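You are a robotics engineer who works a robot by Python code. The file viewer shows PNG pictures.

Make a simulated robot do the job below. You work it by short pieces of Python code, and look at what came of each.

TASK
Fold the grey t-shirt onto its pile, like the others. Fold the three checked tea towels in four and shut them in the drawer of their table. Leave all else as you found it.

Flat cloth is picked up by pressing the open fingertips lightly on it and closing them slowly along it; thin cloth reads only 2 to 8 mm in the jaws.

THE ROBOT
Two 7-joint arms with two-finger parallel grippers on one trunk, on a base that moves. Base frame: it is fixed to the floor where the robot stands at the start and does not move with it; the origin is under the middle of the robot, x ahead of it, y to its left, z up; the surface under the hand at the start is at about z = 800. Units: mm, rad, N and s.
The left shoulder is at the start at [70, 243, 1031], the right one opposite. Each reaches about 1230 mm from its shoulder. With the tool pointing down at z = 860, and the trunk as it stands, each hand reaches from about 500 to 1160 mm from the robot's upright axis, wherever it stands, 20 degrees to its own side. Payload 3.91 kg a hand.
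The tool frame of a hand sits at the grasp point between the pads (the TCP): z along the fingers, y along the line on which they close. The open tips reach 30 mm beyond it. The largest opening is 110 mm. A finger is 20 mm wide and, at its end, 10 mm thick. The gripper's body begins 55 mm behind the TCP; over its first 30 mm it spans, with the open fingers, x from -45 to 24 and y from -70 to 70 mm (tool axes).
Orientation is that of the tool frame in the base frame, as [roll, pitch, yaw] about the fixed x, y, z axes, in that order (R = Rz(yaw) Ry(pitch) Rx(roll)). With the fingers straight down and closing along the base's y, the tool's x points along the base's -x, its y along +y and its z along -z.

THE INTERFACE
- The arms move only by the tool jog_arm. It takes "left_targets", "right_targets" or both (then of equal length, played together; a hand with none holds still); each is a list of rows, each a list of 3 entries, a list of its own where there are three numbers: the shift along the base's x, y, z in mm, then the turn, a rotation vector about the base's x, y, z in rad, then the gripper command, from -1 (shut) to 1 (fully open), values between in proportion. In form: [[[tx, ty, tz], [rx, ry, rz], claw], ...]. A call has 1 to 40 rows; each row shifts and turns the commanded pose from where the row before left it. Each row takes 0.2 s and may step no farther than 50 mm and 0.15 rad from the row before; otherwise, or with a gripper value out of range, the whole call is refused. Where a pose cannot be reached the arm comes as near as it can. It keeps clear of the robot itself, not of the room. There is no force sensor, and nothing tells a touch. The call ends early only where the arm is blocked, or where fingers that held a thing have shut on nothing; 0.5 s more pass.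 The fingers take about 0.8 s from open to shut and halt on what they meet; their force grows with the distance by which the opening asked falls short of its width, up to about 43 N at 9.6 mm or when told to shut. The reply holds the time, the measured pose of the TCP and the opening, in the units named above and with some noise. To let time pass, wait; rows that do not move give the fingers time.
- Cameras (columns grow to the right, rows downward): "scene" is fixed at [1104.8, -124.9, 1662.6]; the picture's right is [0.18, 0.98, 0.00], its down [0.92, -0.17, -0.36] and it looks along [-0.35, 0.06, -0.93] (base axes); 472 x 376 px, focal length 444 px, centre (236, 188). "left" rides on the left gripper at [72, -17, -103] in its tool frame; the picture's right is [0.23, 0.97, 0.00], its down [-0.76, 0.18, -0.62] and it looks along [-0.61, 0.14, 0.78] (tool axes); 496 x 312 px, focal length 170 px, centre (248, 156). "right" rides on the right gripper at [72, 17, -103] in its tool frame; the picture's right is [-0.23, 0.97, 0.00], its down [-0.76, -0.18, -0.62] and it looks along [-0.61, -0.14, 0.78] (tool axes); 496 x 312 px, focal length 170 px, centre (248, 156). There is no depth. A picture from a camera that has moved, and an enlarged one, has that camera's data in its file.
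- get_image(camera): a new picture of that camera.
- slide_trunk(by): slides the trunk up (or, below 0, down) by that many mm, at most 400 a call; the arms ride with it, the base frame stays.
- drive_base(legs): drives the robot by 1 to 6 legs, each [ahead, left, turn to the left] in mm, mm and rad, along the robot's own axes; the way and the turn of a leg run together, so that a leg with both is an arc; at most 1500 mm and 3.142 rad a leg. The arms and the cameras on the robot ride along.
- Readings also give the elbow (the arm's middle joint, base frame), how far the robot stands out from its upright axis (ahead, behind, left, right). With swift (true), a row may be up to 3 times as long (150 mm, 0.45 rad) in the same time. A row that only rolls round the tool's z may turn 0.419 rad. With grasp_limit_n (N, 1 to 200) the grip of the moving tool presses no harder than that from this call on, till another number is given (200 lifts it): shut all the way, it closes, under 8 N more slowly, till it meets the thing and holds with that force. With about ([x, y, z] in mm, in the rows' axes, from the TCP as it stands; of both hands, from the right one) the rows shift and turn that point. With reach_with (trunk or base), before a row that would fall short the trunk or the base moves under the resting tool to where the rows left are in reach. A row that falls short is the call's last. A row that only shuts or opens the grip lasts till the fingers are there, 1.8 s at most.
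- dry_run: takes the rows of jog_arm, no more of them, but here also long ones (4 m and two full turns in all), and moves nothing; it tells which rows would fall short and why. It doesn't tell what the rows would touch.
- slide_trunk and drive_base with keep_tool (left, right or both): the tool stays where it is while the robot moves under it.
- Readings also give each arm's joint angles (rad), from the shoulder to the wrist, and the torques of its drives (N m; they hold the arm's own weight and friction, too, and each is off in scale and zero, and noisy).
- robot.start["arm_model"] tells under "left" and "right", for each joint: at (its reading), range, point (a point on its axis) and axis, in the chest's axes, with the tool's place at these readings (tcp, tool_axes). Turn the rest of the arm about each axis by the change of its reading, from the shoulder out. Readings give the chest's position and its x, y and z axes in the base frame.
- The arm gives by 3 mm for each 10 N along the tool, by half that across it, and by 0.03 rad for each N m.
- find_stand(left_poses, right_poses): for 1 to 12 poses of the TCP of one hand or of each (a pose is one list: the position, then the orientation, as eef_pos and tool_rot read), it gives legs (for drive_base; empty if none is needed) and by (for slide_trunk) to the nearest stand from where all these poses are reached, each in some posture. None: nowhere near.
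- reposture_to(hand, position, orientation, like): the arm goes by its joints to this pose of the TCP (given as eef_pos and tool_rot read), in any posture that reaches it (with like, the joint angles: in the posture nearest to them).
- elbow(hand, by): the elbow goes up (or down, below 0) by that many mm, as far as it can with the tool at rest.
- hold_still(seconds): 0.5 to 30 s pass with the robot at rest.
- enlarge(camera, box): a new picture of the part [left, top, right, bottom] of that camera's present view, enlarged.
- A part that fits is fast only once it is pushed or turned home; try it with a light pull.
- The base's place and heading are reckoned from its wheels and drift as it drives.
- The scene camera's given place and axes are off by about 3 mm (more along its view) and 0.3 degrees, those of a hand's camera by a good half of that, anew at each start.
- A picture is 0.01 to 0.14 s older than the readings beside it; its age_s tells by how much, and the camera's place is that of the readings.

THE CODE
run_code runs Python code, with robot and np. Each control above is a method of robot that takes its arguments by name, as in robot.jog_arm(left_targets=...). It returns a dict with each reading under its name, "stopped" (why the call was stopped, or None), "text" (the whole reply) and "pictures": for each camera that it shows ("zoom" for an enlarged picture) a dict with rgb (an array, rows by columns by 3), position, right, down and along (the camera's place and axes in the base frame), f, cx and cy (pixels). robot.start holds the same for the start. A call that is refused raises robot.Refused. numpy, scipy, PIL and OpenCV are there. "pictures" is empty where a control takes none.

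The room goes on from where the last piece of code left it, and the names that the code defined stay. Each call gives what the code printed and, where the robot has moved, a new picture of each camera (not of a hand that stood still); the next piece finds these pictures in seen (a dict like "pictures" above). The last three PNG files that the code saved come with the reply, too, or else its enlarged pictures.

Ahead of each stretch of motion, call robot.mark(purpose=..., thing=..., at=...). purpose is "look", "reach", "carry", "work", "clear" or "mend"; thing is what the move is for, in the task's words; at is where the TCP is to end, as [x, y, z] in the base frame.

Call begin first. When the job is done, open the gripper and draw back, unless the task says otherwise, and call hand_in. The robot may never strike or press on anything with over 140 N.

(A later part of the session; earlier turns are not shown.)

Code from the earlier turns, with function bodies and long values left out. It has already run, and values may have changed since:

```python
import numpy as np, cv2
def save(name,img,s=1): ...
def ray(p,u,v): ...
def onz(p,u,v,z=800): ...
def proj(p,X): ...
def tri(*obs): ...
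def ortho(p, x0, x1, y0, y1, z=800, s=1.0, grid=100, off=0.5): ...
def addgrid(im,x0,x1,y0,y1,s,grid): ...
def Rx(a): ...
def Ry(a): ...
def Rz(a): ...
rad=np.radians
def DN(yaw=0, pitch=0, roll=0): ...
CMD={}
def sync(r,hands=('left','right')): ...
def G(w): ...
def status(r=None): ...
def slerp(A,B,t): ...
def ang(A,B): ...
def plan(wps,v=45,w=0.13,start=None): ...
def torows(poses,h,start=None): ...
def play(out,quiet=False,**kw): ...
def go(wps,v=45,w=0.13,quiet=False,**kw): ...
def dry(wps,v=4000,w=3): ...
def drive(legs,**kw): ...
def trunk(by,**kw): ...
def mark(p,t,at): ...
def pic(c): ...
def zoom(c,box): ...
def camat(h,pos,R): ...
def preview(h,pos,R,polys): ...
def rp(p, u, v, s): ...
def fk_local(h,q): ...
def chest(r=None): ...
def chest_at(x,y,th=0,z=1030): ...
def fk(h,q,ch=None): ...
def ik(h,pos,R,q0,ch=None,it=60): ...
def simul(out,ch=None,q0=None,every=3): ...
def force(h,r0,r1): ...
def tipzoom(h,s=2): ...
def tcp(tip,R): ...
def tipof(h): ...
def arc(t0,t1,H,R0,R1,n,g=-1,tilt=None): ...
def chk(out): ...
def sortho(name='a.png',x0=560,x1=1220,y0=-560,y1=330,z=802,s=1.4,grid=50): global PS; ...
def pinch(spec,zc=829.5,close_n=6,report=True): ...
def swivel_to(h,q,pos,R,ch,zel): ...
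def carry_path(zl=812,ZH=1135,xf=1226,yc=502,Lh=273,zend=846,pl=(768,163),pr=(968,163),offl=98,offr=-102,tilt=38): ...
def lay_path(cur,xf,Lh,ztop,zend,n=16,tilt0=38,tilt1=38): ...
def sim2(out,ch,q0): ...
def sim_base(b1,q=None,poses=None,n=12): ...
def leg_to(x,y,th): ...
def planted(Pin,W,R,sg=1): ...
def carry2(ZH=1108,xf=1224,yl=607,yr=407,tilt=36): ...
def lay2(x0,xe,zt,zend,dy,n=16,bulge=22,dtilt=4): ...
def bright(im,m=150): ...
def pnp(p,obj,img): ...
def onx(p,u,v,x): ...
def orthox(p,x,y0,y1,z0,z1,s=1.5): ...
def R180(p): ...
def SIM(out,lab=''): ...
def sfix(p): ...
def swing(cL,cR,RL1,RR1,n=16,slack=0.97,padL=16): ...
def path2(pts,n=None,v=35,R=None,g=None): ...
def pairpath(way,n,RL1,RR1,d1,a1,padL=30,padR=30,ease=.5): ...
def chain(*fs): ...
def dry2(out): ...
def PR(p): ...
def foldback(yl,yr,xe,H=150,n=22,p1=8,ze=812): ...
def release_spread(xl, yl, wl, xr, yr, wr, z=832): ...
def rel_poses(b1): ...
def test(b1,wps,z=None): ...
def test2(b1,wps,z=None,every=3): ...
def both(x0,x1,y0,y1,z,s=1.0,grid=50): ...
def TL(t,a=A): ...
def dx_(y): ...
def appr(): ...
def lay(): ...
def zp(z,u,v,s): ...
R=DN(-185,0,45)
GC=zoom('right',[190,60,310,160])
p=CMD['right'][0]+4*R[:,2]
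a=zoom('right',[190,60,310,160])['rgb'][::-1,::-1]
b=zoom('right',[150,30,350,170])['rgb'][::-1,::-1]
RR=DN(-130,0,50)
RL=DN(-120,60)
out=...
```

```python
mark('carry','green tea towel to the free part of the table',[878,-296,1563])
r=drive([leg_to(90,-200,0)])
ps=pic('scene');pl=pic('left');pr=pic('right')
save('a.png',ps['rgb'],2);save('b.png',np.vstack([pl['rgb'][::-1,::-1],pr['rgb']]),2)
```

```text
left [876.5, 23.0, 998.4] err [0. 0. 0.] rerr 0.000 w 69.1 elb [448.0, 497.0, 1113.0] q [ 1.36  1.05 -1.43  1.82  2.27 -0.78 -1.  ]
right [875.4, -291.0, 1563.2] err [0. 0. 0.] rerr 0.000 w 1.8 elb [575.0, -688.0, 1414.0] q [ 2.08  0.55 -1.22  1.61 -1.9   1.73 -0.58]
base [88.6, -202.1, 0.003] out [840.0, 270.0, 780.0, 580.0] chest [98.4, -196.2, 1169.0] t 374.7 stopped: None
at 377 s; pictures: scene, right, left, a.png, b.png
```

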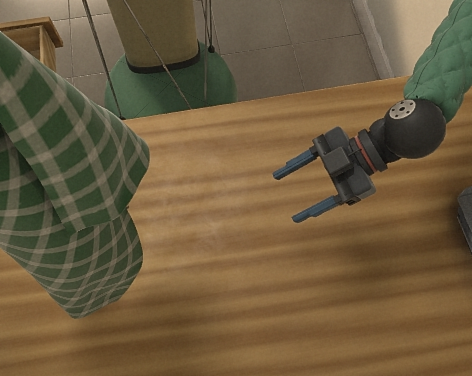

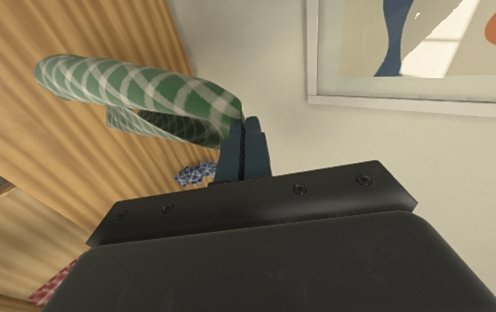

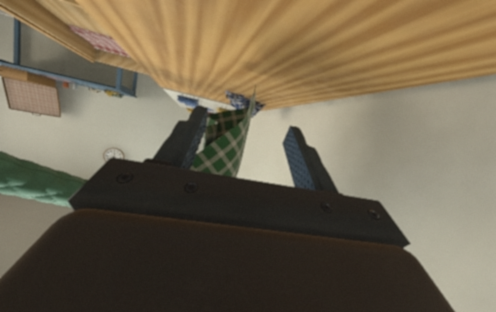

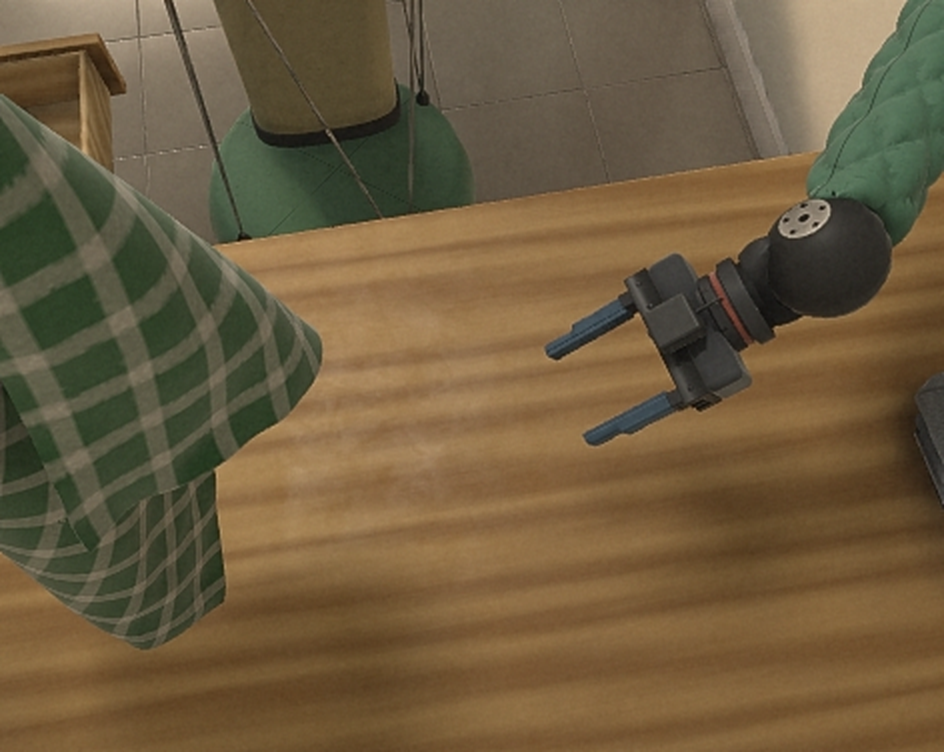

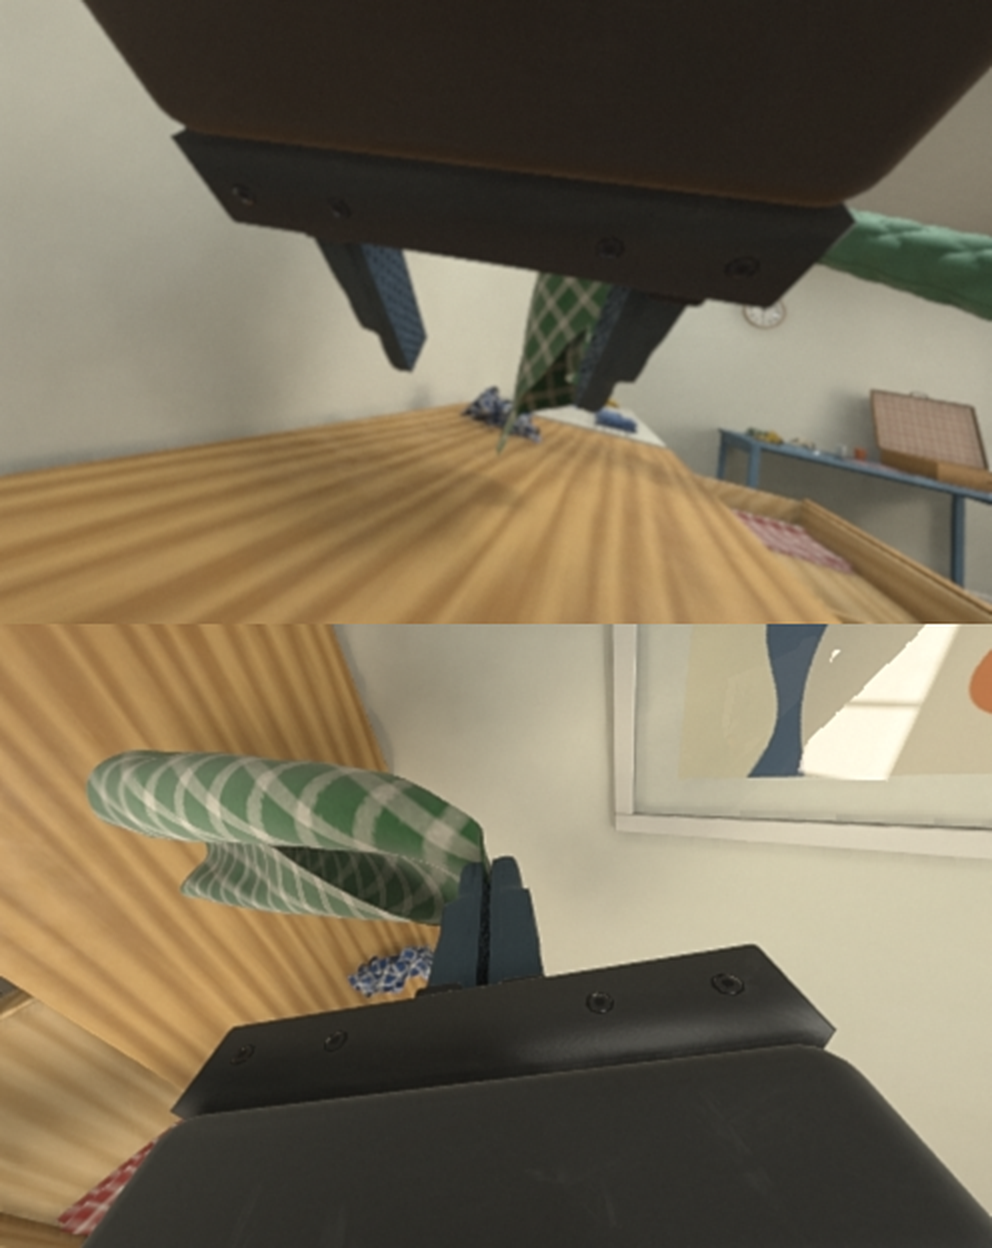

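```python
SZ=sfix(zoom('scene',[0,120,180,330]));save('a.png',SZ['rgb'],2.2);print(SZ['rgb'].shape)
PSc=sfix(ps)
top=tipof('right');print('tips',top.round())
o,d=ray(PSc,46,276)
for t in range(400,700,30): X=o+d*t;print(t,X.round(),np.linalg.norm(X-top).round())
print('lobe',tri((PSc,160,178),(pr,36,70)))
print('bottom',tri((PSc,112,300),rp(pl,498,456,2)))
RZ=zoom('right',[20,30,260,170]);save('b.png',RZ['rgb'],2)
LZ=zoom('left',[170,70,290,185]);save('c.png',LZ['rgb'][::-1,::-1],2)
```

```text
(376, 472, 3)
tips [ 898. -291. 1544.]
400 [1015. -263. 1299.] 273.0
430 [1008. -274. 1272.] 294.0
460 [1002. -284. 1245.] 317.0
490 [ 995. -295. 1217.] 341.0
520 [ 988. -305. 1190.] 365.0
550 [ 981. -316. 1163.] 391.0
580 [ 975. -327. 1136.] 417.0
610 [ 968. -337. 1108.] 444.0
640 [ 961. -348. 1081.] 471.0
670 [ 955. -358. 1054.] 498.0
lobe (array([ 820.31080392, -194.92234348, 1010.76654542]), [2.298443094469596, 2.2984430944695062])
bottom (array([ 960.84655608, -323.283034  ,  860.36421763]), [9.737833302474398, 9.737833302474177])
at 381 s; pictures: a.png, b.png, c.png
```

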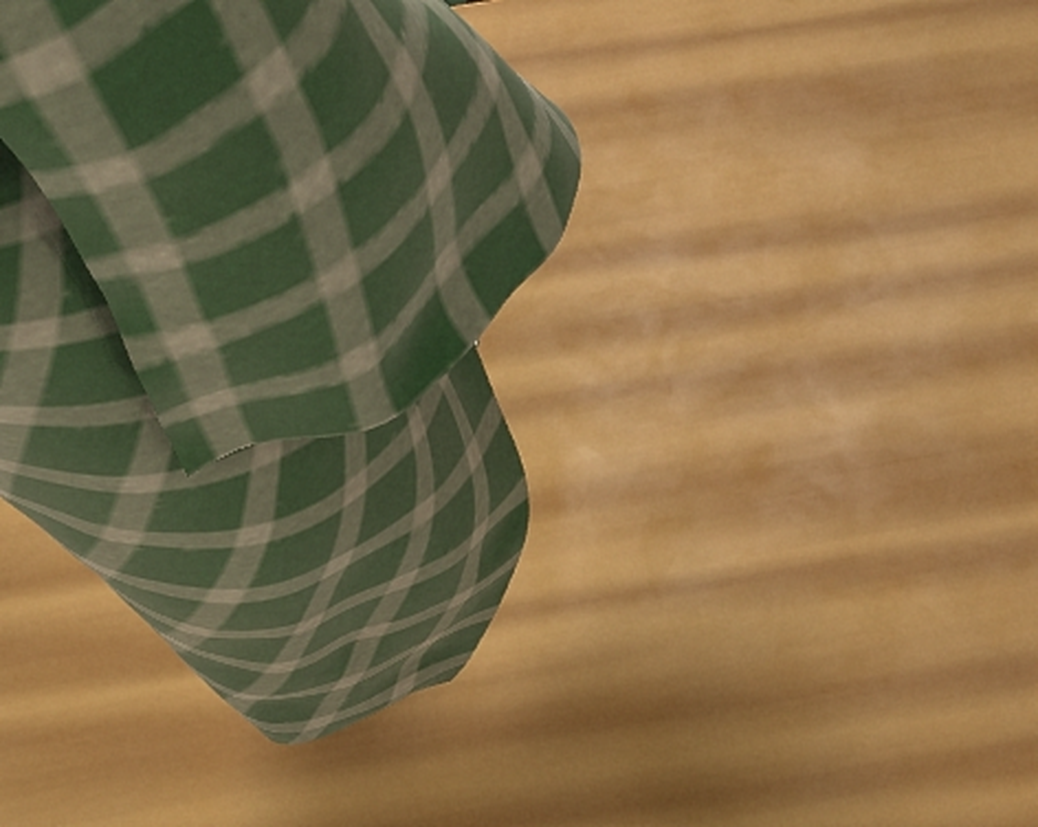

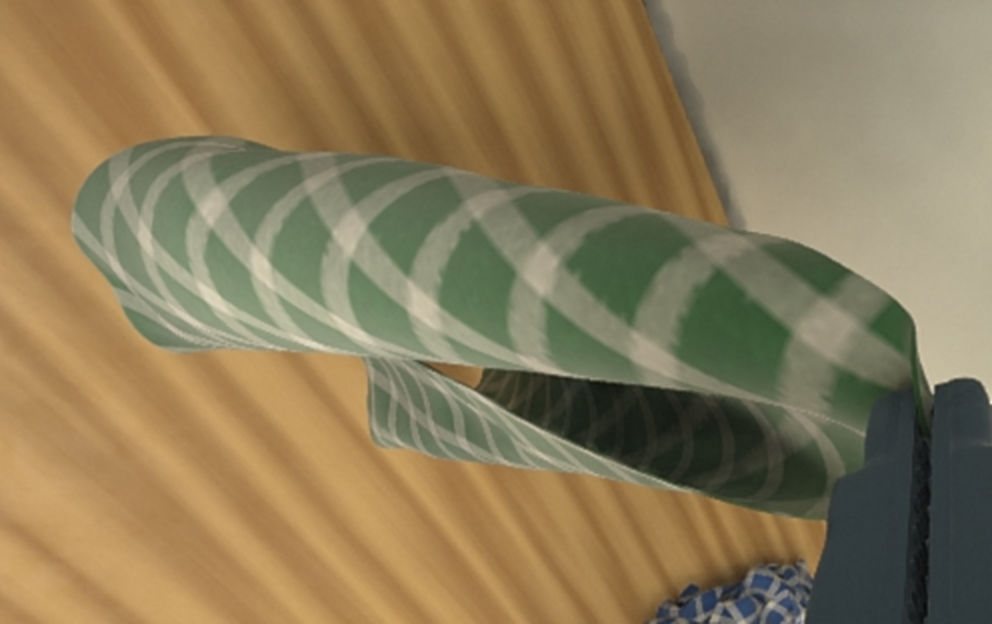

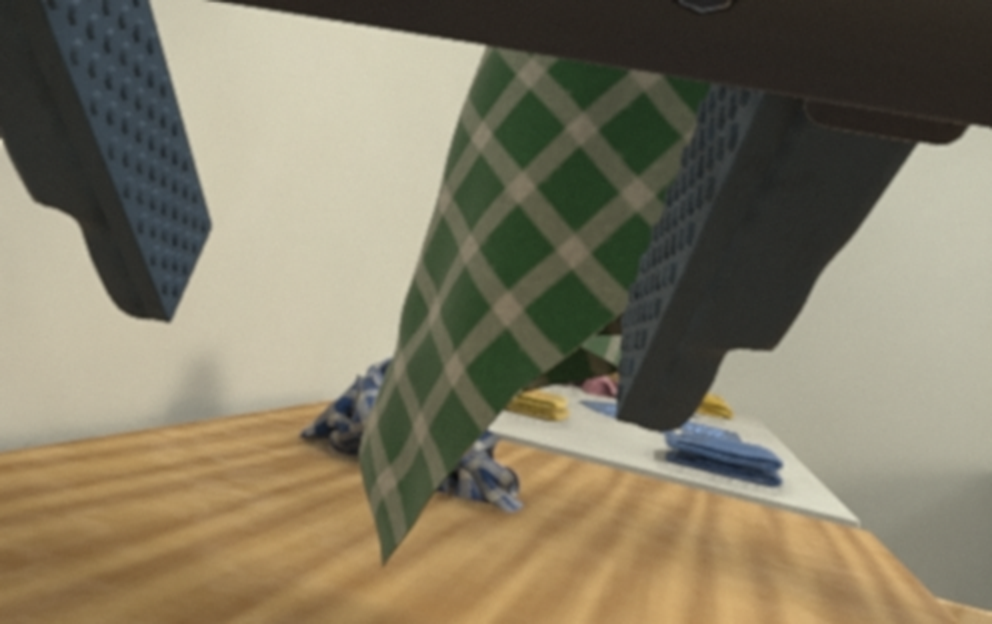

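```python
ob=rp(LZ,385,566,2)
for c in [(455,680),(290,745),(415,692),(528,500)]:
    X,e=tri(ob,(SZ,c[0]/2.2,c[1]/2.2));print(c,X.round(),np.round(e,1))
o,d=ray(*ob)
for t in (380,420,460,500): X=o+d*t;print(X.round(),(proj(SZ,X)[0]*2.2).round(),np.linalg.norm(X-top).round())
```

```text
(455, 680) [ 957. -314.  855.] [0.6 0.6]
(290, 745) [ 973. -395.  833.] [4. 4.]
(415, 692) [ 960. -333.  850.] [1.3 1.3]
(528, 500) [ 915. -258.  883.] [27.5 27.5]
[ 930. -213.  885.] [660. 568.] 665.0
[ 940. -250.  874.] [584. 609.] 673.0
[ 949. -287.  863.] [508. 649.] 683.0
[ 959. -325.  852.] [433. 689.] 695.0
at 381 s; pictures: none, as the robot has not moved
```

```python
RL=DN(-62,62);Pc=np.array([957,-314,877.]);pg=Pc-16*RL[:,2]
mark('reach','green tea towel, bottom corner',pg)
pre=pg-75*np.array([np.cos(rad(-62)),np.sin(rad(-62)),0])
out=path2(dict(left=[[885,-130,925],pre+30*RL[:,2]]),n=9,R=dict(left=RL));chk(out);SIM(out)
r=play(out)
LZ2=zoom('left',[180,50,320,170]);save('a.png',LZ2['rgb'][::-1,::-1],2)
SZ2=sfix(zoom('scene',[40,200,220,340]));save('b.png',SZ2['rgb'],2)
```

```text
left 9 max step 36.7 0.040
 left err 0.000 elb y 338.0 489.0 zmin 1102.0 q end [ 1.46  0.63 -1.8   1.76  1.13 -0.24  0.32] qmin [ 1.36  0.63 -1.9   1.76  1.13 -0.73 -0.96] qmax [ 1.57  1.02 -1.46  1.87  2.23 -0.17  0.32]
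left [916.2, -237.5, 884.2] err [ 1.  -2.2 -0.3] rerr 0.005 w 69.1 elb [601.0, 344.0, 1091.0] q [ 1.41  0.65 -1.71  1.79  1.13 -0.29  0.27]
right [875.7, -293.9, 1562.8] err [ 0.3 -2.9 -0.4] rerr 0.002 w 1.8 elb [575.0, -688.0, 1414.0] q [ 2.08  0.54 -1.22  1.61 -1.89  1.73 -0.58]
base [88.6, -202.2, 0.003] out [880.0, 270.0, 620.0, 590.0] chest [99.9, -198.8, 1168.1] t 383.9 stopped: None
at 385 s; pictures: scene, left, a.png, b.png
```

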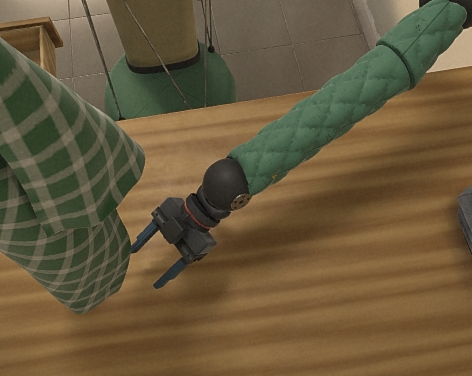

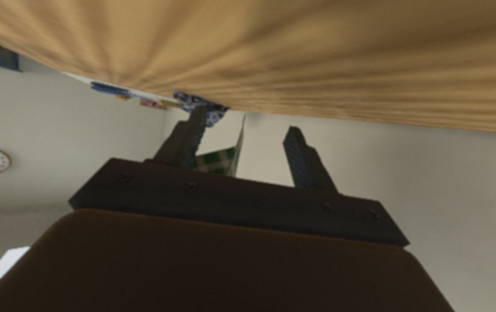

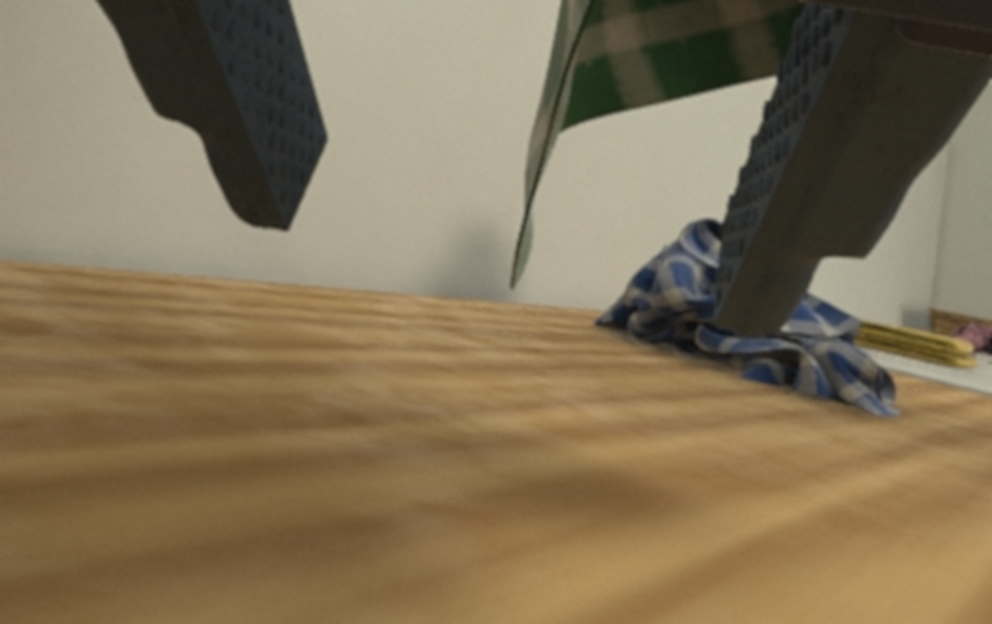

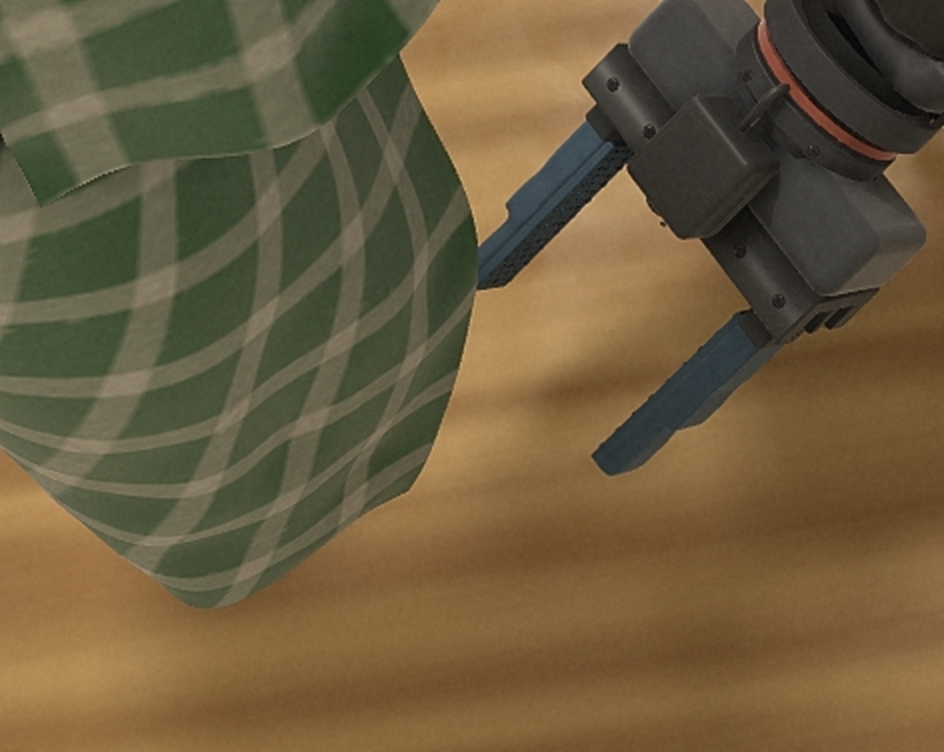

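```python
X,e=tri(rp(LZ2,512,290,2),(SZ2,409/2,490/2));print(X.round(1),e)
Pc=X+[0,0,21];pg=Pc-14*RL[:,2]
r=go([dict(left=(pg+[-8,16,0],None,56),v=22),dict(left=(pg,None,40),n=2),dict(left=(None,None,0),n=3),dict(left=(),n=2)])
save('a.png',zoom('left',[180,50,320,170])['rgb'][::-1,::-1],2)
for RL1,RR1 in [(DN(-90,10,20),DN(-90,-25,20)),(DN(-80,15,10),DN(-90,-20,30))]:
    out=swing([760,150,1200],[760,-480,1200],RL1,RR1,n=18);chk(out);SIM(out);dry2(out)
```

```text
[ 956.8 -309.6  855.8] [0.16794166477349962, 0.16794166477329728]
left [952.2, -301.0, 883.6] err [ 1.2 -2.4  0.2] rerr 0.006 w 1.9 elb [637.0, 281.0, 1089.0] q [ 1.42  0.51 -1.71  1.66  1.17 -0.29  0.27]
right [875.6, -294.7, 1562.9] err [ 0.2 -3.7 -0.3] rerr 0.002 w 1.8 elb [574.0, -688.0, 1414.0] q [ 2.08  0.55 -1.22  1.61 -1.89  1.73 -0.58]
base [88.7, -202.2, 0.003] out [900.0, 270.0, 560.0, 590.0] chest [99.9, -199.3, 1168.5] t 387.3 stopped: None
left 18 max step 45.1 0.069
right 18 max step 32.2 0.049
 left err 0.001 elb y 294.0 536.0 zmin 1102.0 q end [ 2.21  1.2  -1.85  2.08  1.76 -1.38 -0.67] qmin [ 1.45  0.54 -1.92  1.67  1.23 -1.38 -0.67] qmax [ 2.21  1.2  -1.76  2.08  1.76 -0.28  0.21]
 right err 0.001 elb y -927.0 -694.0 zmin 1184.0 q end [ 1.56  1.18 -1.09  2.11 -1.39  1.43 -0.52] qmin [ 1.56  0.56 -1.21  1.61 -1.88  1.43 -0.59] qmax [ 2.06  1.18 -1.06  2.11 -1.39  1.74 -0.52]
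every row is in reach
left 18 max step 45.2 0.061
right 18 max step 32.3 0.035
 left err 0.001 elb y 294.0 532.0 zmin 1102.0 q end [ 2.16  1.18 -1.81  2.01  1.89 -1.44 -0.54] qmin [ 1.45  0.54 -1.88  1.67  1.24 -1.44 -0.54] qmax [ 2.16  1.18 -1.76  2.02  1.89 -0.28  0.21]
 right err 0.001 elb y -931.0 -695.0 zmin 1190.0 q end [ 1.59  1.2  -1.13  2.19 -1.58  1.39 -0.45] qmin [ 1.59  0.56 -1.21  1.61 -1.88  1.39 -0.59] qmax [ 2.06  1.2  -1.09  2.19 -1.57  1.73 -0.45]
every row is in reach
at 388 s; pictures: scene, left, a.png
```

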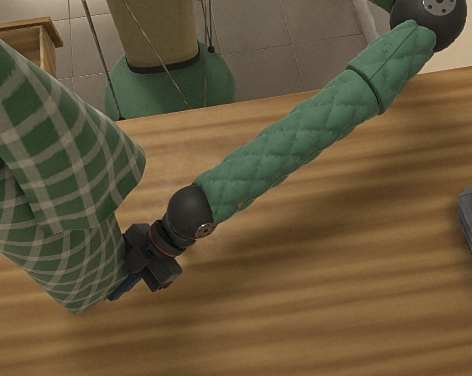

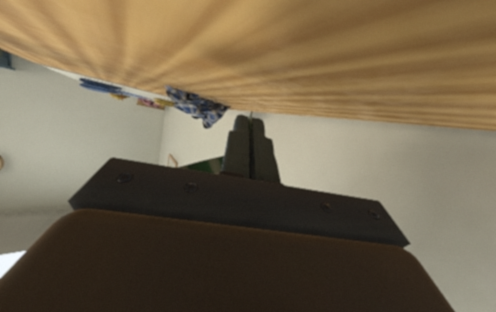

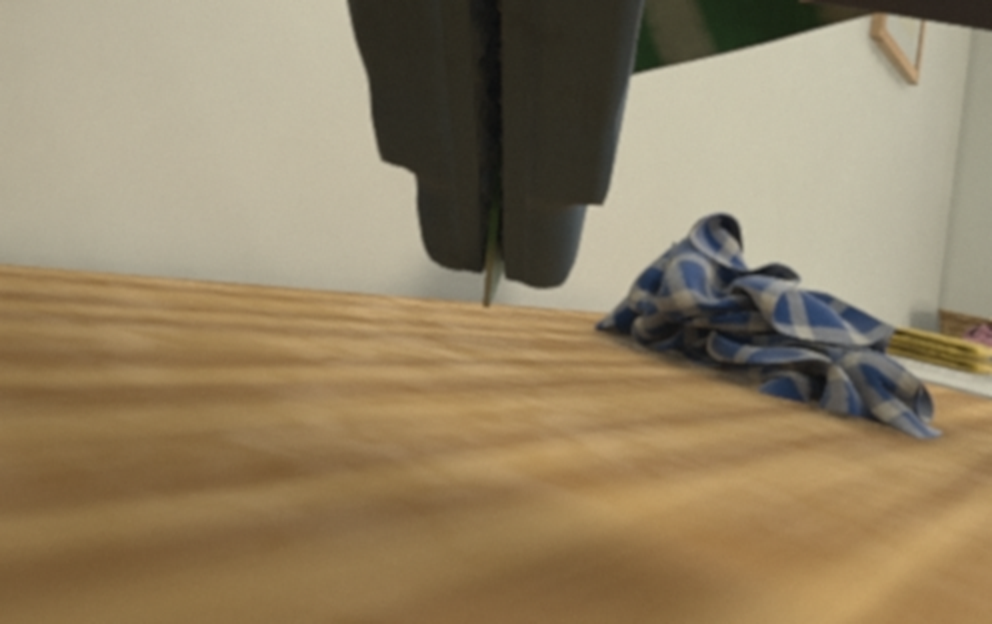

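```python
out=swing([790,165,1210],[790,-480,1210],DN(-88,12,12),DN(-90,-22,22),n=18);chk(out)
mark('work','green tea towel, spread',out['left'][-1][0])
r=play(out)
ps=pic('scene');pl=pic('left');pr=pic('right')
save('a.png',ps['rgb'],2);save('b.png',np.vstack([pl['rgb'][::-1,::-1],pr['rgb'][::-1,::-1]]),2)
```

```text
left 18 max step 45.8 0.067
right 18 max step 31.2 0.044
left [787.1, 166.3, 1225.3] err [ 0.5 -1.8 -0. ] rerr 0.005 w 1.9 elb [370.0, 525.1, 1299.0] q [ 2.14  1.15 -1.78  1.94  1.88 -1.48 -0.73]
right [779.6, -492.1, 1235.1] err [ 0.8 -1.7 -0.7] rerr 0.004 w 1.8 elb [419.0, -916.0, 1193.0] q [ 1.6   1.14 -1.11  2.06 -1.44  1.46 -0.53]
base [88.6, -202.2, 0.003] out [750.0, 270.0, 810.0, 810.0] chest [96.6, -198.7, 1168.6] t 392.4 stopped: None
at 393 s; pictures: scene, right, left, a.png, b.png
```

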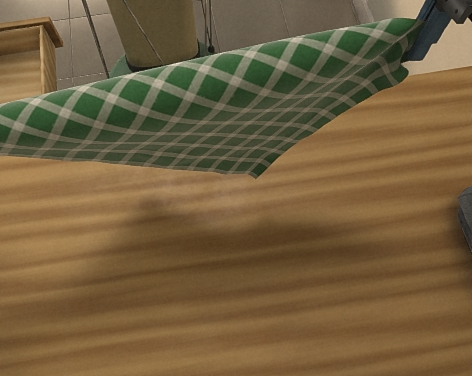

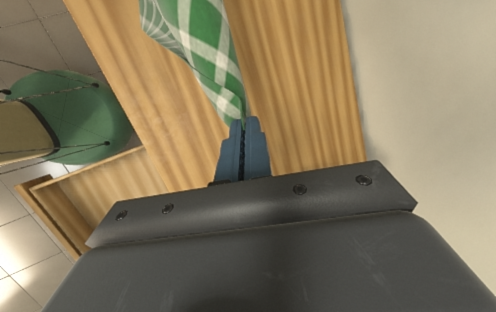

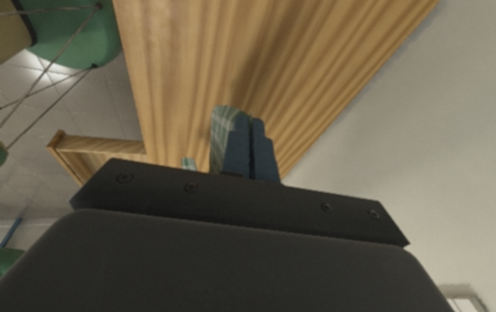

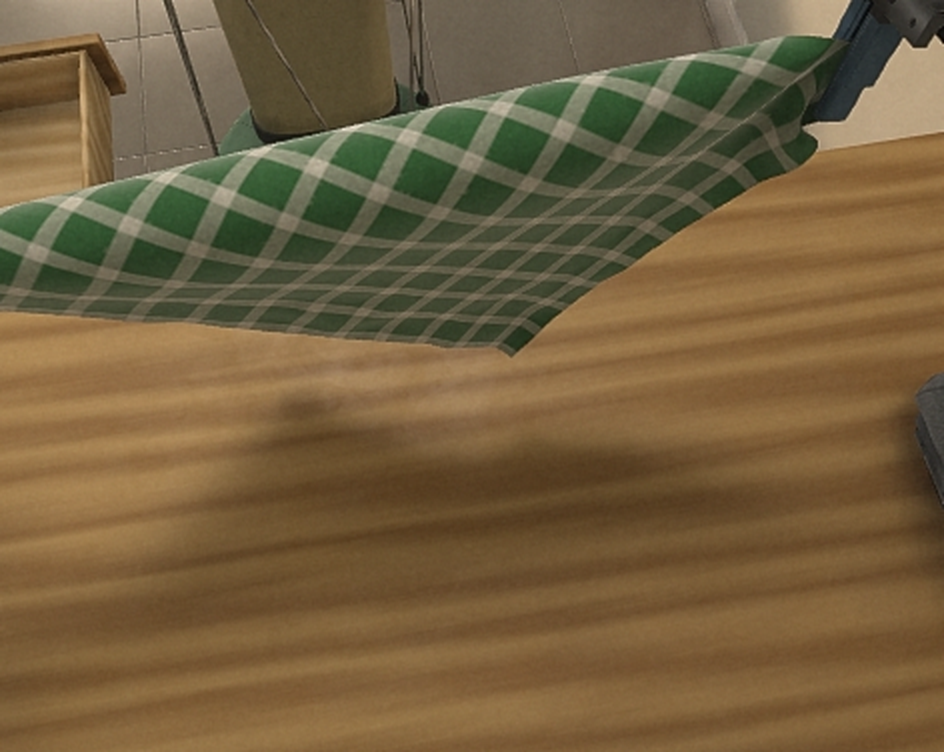

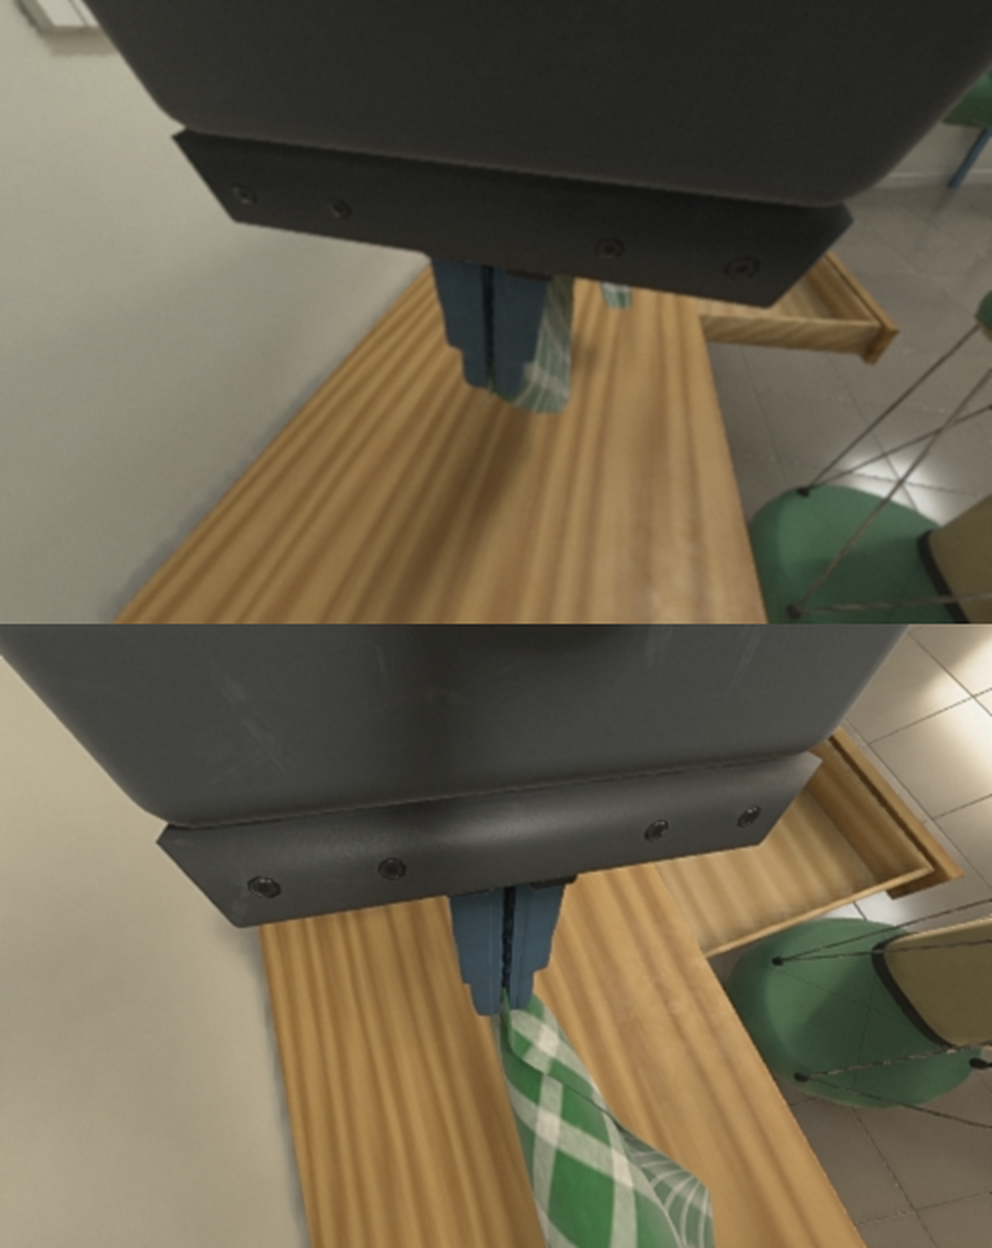

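```python
out=pairpath([[775,-158,1135],[870,-158,1045],[985,-158,925],[1075,-158,832]],18,DN(-88,12,5),DN(-90,-20,12),640,90,padL=16)
chk(out);SIM(out)
if dry2(out):
    mark('work','green tea towel, spread',out['left'][-1][0])
    r=play(out)
    sortho('a.png',560,1160,-560,300,s=1.5)
```

```text
left 18 max step 39.1 0.009
right 18 max step 39.2 0.013
 left err 0.000 elb y 358.0 535.0 zmin 1163.0 q end [ 1.58  0.68 -1.89  1.11  1.89 -1.13 -1.18] qmin [ 1.58  0.68 -1.91  1.11  1.78 -1.46 -1.18] qmax [ 2.12  1.19 -1.8   2.01  1.89 -1.13 -0.72]
 right err 0.000 elb y -926.0 -765.0 zmin 1055.0 q end [ 1.28  0.72 -1.33  1.25 -1.59  1.19 -1.06] qmin [ 1.28  0.72 -1.33  1.25 -1.61  1.19 -1.06] qmax [ 1.57  1.18 -1.13  2.12 -1.46  1.44 -0.53]
every row is in reach
left [1074.6, 163.3, 846.8] err [ 1.1 -2.  -0.8] rerr 0.004 w 1.9 elb [589.0, 370.0, 1167.0] q [ 1.59  0.7  -1.87  1.16  1.86 -1.13 -1.15]
right [1070.2, -489.8, 858.6] err [ 1.4 -1.8 -1. ] rerr 0.006 w 1.8 elb [570.0, -776.0, 1056.0] q [ 1.27  0.74 -1.31  1.29 -1.61  1.2  -1.03]
base [88.7, -202.2, 0.003] out [1040.0, 270.0, 660.0, 670.0] chest [101.1, -198.7, 1169.8] t 398.2 stopped: None
at 399 s; pictures: scene, right, left, a.png
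```

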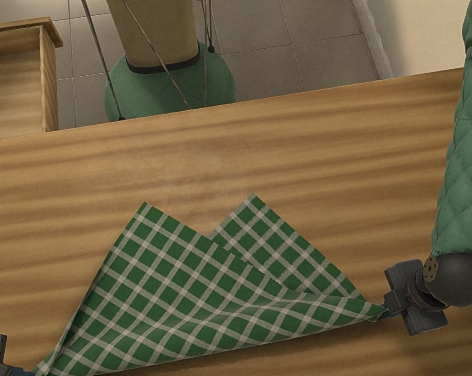

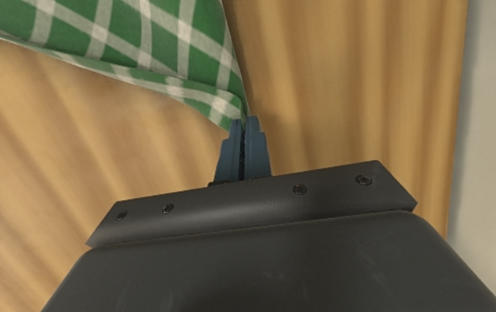

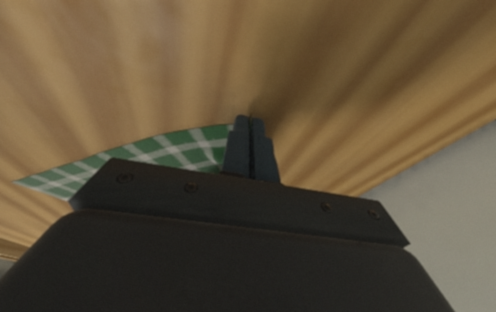

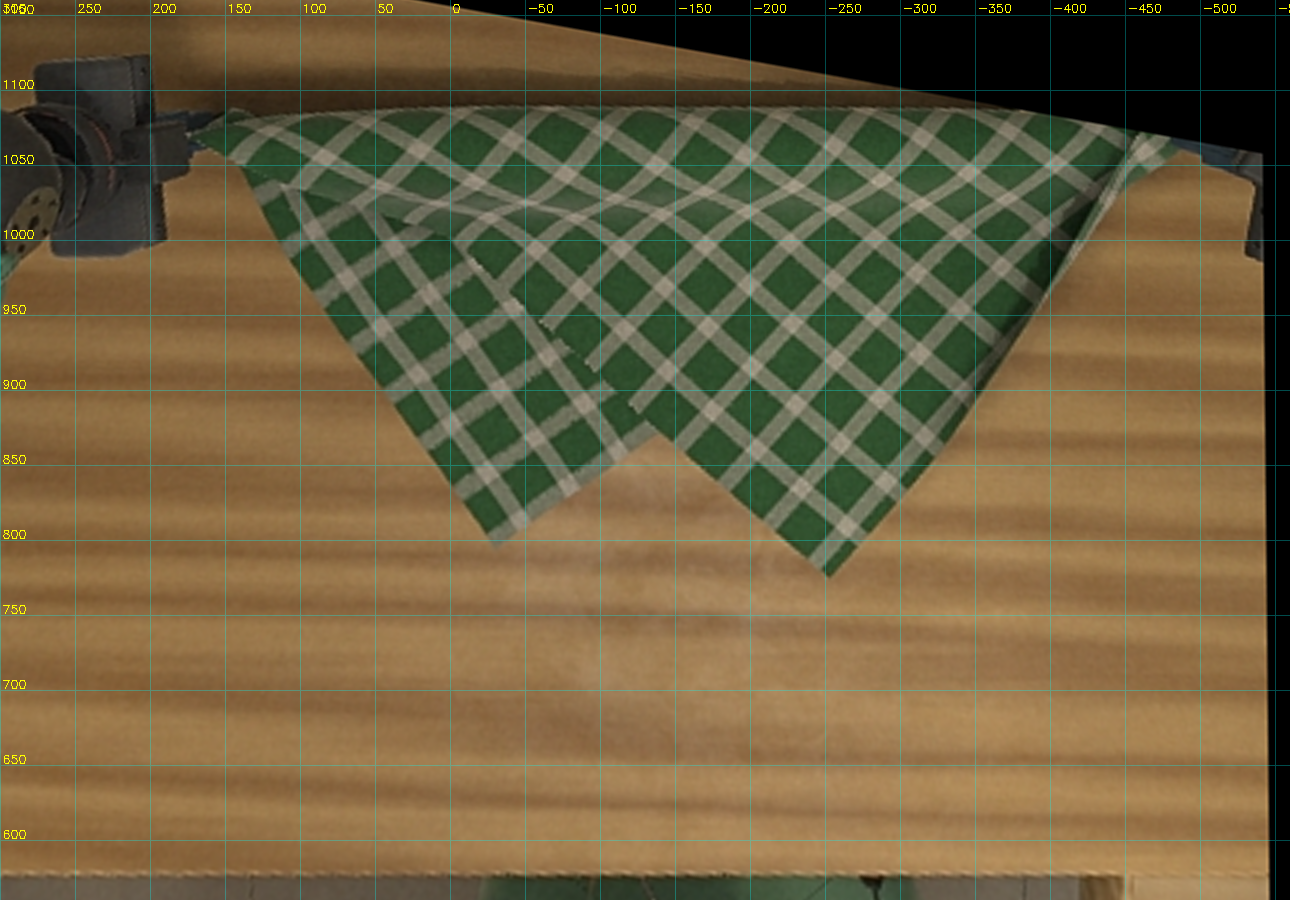

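```python
D=np.array([776,-253.]);uL=np.array([np.cos(rad(49)),np.sin(rad(49))]);uS=np.array([uL[1],-uL[0]]);W=48
c=D+16*uL+(11+W/2)*uS;RL=DN(49)
mark('clear','green tea towel, bottom corner',CMD['left'][0]+[0,15,60])
go([dict(left=(None,None,20),n=2),dict(left=(CMD['left'][0]+[0,18,55],None,26),n=3)],quiet=True)
mark('reach','green tea towel, second corner of the short hem',[*c,829])
out=path2(dict(left=[[950,0,915],[c[0],c[1],862]]),n=18,R=dict(left=RL),g=dict(left=W));chk(out);SIM(out)
r=play(out)
pl=pic('left');save('a.png',ortho(pl,720,880,-350,-170,z=801,s=5,grid=20))
sortho('b.png',680,1120,-520,220,s=1.5)
```

```text
left 18 max step 33.7 0.155
 left err 0.000 elb y 169.0 390.0 zmin 1196.0 q end [ 1.84  0.28 -2.07  1.74  1.77 -1.12  2.19] qmin [ 1.66  0.28 -2.07  1.21  1.7  -1.18 -1.02] qmax [ 1.87  0.75 -1.89  1.77  1.87 -1.12  2.19]
Traceback (most recent call last):
  File "code125", line 7, in <module>
    r=play(out)
  File "code4", line 54, in play
    r=robot.jog_arm(**a,**kw);ST['last']=r
Refused: row 8 steps farther than a row can; nothing moved
at 401 s; pictures: scene, left
```

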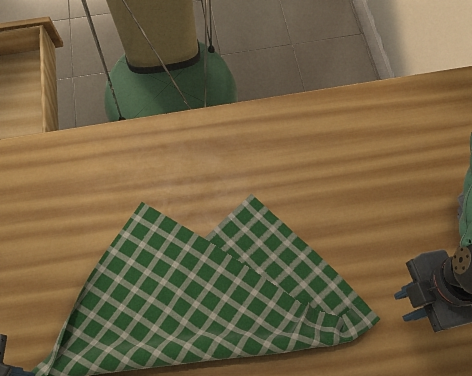

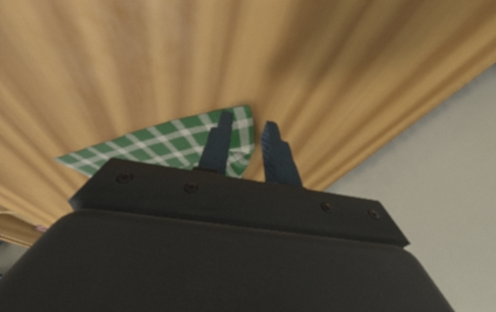

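```python
out=path2(dict(left=[[950,0,915],[c[0],c[1],862]]),n=19,R=dict(left=RL),g=dict(left=W));chk(out)
r=play(out)
pl=pic('left');save('a.png',ortho(pl,720,880,-350,-170,z=801,s=5,grid=20))
sortho('b.png',680,1120,-520,220,s=1.5)
```

```text
left 19 max step 31.9 0.147
left [813.1, -265.3, 891.6] err [ 0.2 -1.4 -0.4] rerr 0.005 w 49.0 elb [666.0, 169.0, 1304.0] q [ 1.86  0.29 -2.08  1.76  1.78 -1.11  2.2 ]
right [1070.2, -490.8, 858.1] err [ 1.4 -2.8 -1.5] rerr 0.006 w 1.8 elb [571.0, -776.0, 1057.0] q [ 1.28  0.74 -1.32  1.3  -1.61  1.19 -1.03]
base [88.6, -202.2, 0.003] out [1020.0, 270.0, 450.0, 670.0] chest [100.7, -201.7, 1168.0] t 406.4 stopped: None
at 406 s; pictures: scene, left, a.png, b.png
```

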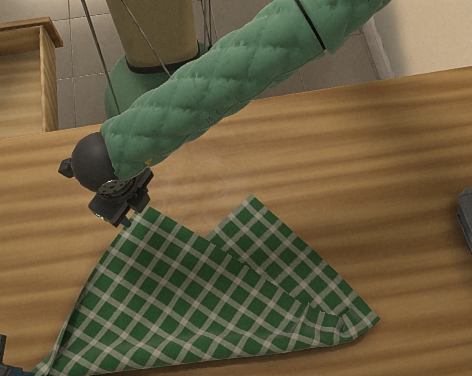

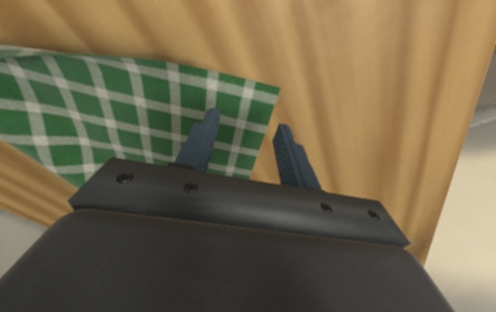

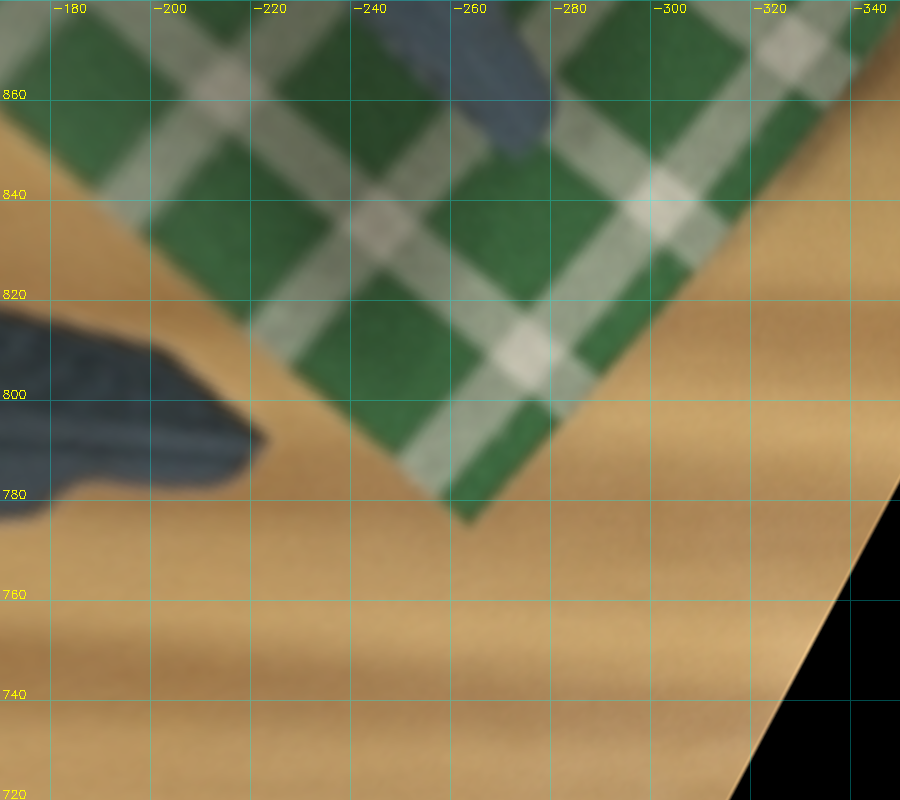

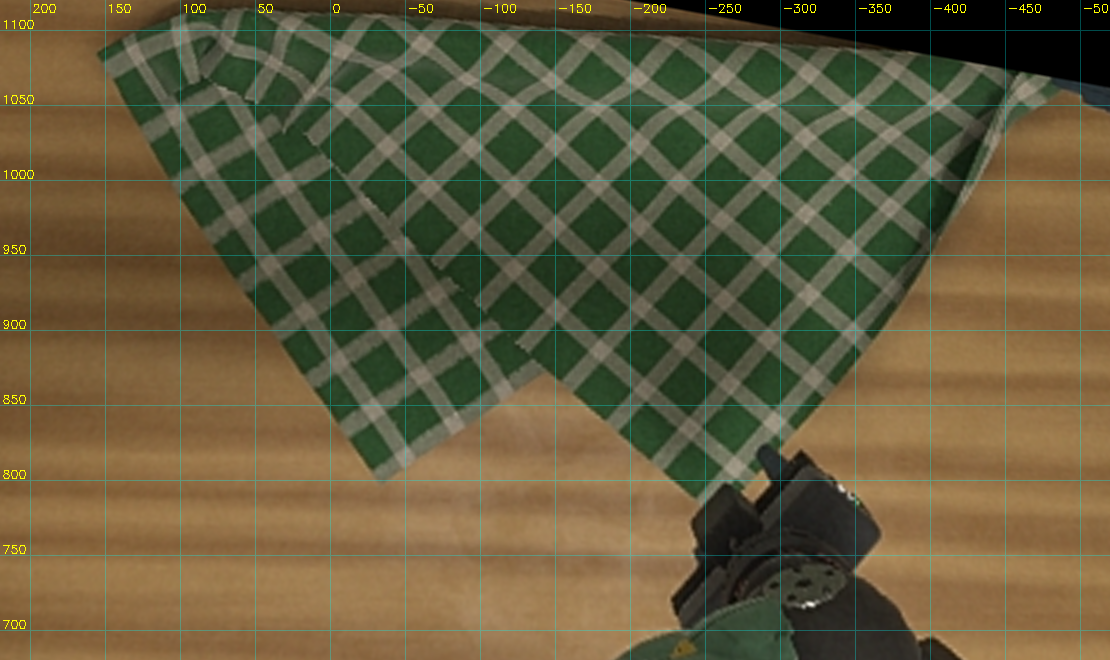

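```python
SOFF=np.array([-1,-7,0.])
D=np.array([775,-263.]);c=D+16*uL+(11+W/2)*uS
r=pinch({'left':(c,RL,uS*W/2)},zc=827.5,close_n=10)
save('a.png',zoom('left',[150,30,350,170])['rgb'][::-1,::-1],2)
```

```text
left touch z 831.1 F [-0.8  1.1  9.9]
left [829.8, -291.4, 831.2] err [-0.2 -1.8  3.7] rerr 0.008 w 7.0 elb [683.0, 133.0, 1260.0] q [ 1.78  0.22 -2.1   1.66  1.74 -1.08  2.19]
right [1070.2, -490.7, 858.0] err [ 1.4 -2.7 -1.6] rerr 0.006 w 1.8 elb [571.0, -775.0, 1058.0] q [ 1.28  0.74 -1.32  1.29 -1.61  1.19 -1.03]
base [88.6, -202.2, 0.003] out [1020.0, 270.0, 410.0, 670.0] chest [99.8, -201.7, 1168.9] t 410.9 stopped: None
at 411 s; pictures: scene, left, a.png
```

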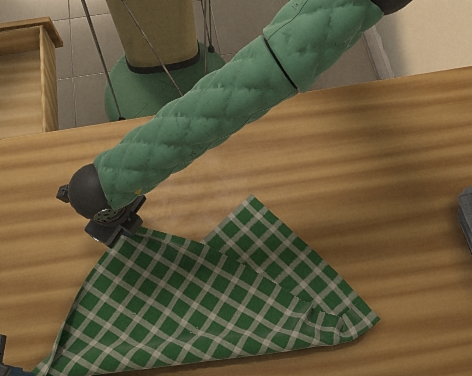

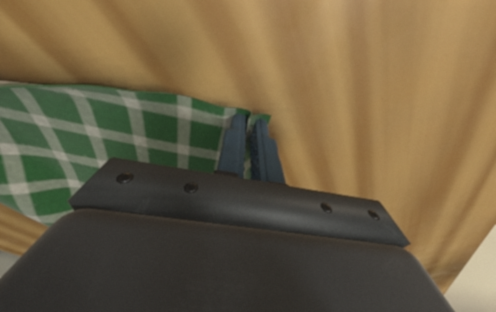

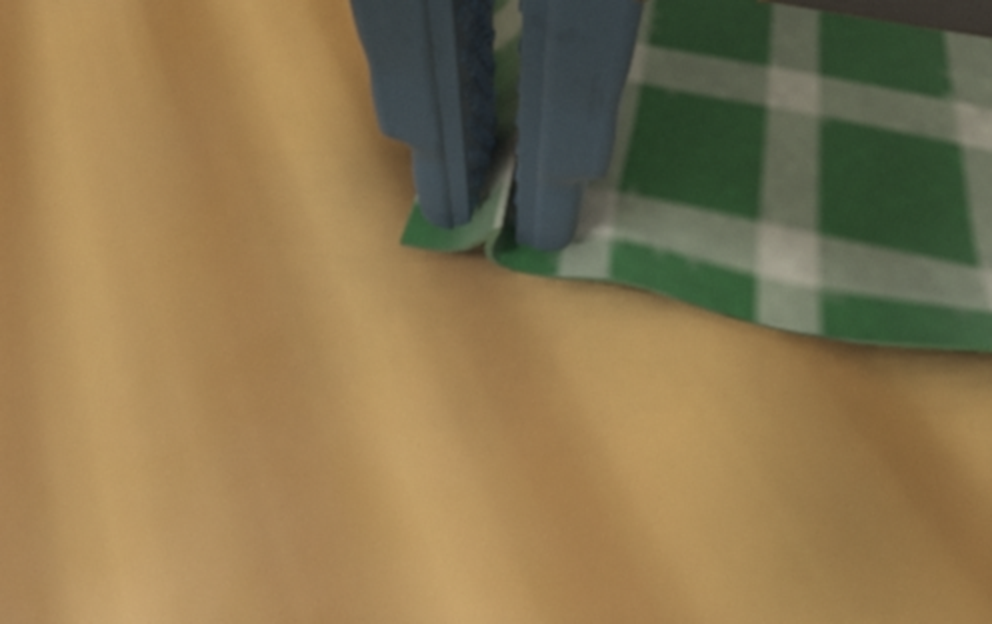

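```python
mark('work','green tea towel, spread',CMD['left'][0]+[0,0,30])
r=go([dict(left=(CMD['left'][0]+[0,0,5],),n=2),dict(left=(CMD['left'][0]+[0,0,32],),n=2)])
save('a.png',zoom('left',[150,30,350,170])['rgb'][::-1,::-1],2)
print(tipof('left'),tipof('right'),np.linalg.norm(tipof('left')-tipof('right')))
```

```text
left [830.4, -291.9, 858.9] err [ 0.4 -2.3 -0.6] rerr 0.006 w 2.4 elb [678.0, 139.0, 1277.0] q [ 1.81  0.23 -2.08  1.68  1.76 -1.09  2.19]
right [1070.2, -491.1, 858.1] err [ 1.4 -3.1 -1.5] rerr 0.006 w 1.8 elb [571.0, -775.0, 1058.0] q [ 1.28  0.74 -1.32  1.29 -1.61  1.19 -1.03]
base [88.7, -202.2, 0.003] out [1020.0, 270.0, 420.0, 670.0] chest [100.7, -202.1, 1168.9] t 412.2 stopped: None
[ 830.0248097  -289.63212943  829.5       ] [1075. -478.  832.] 309.03324825696086
at 412 s; pictures: scene, left, a.png
```

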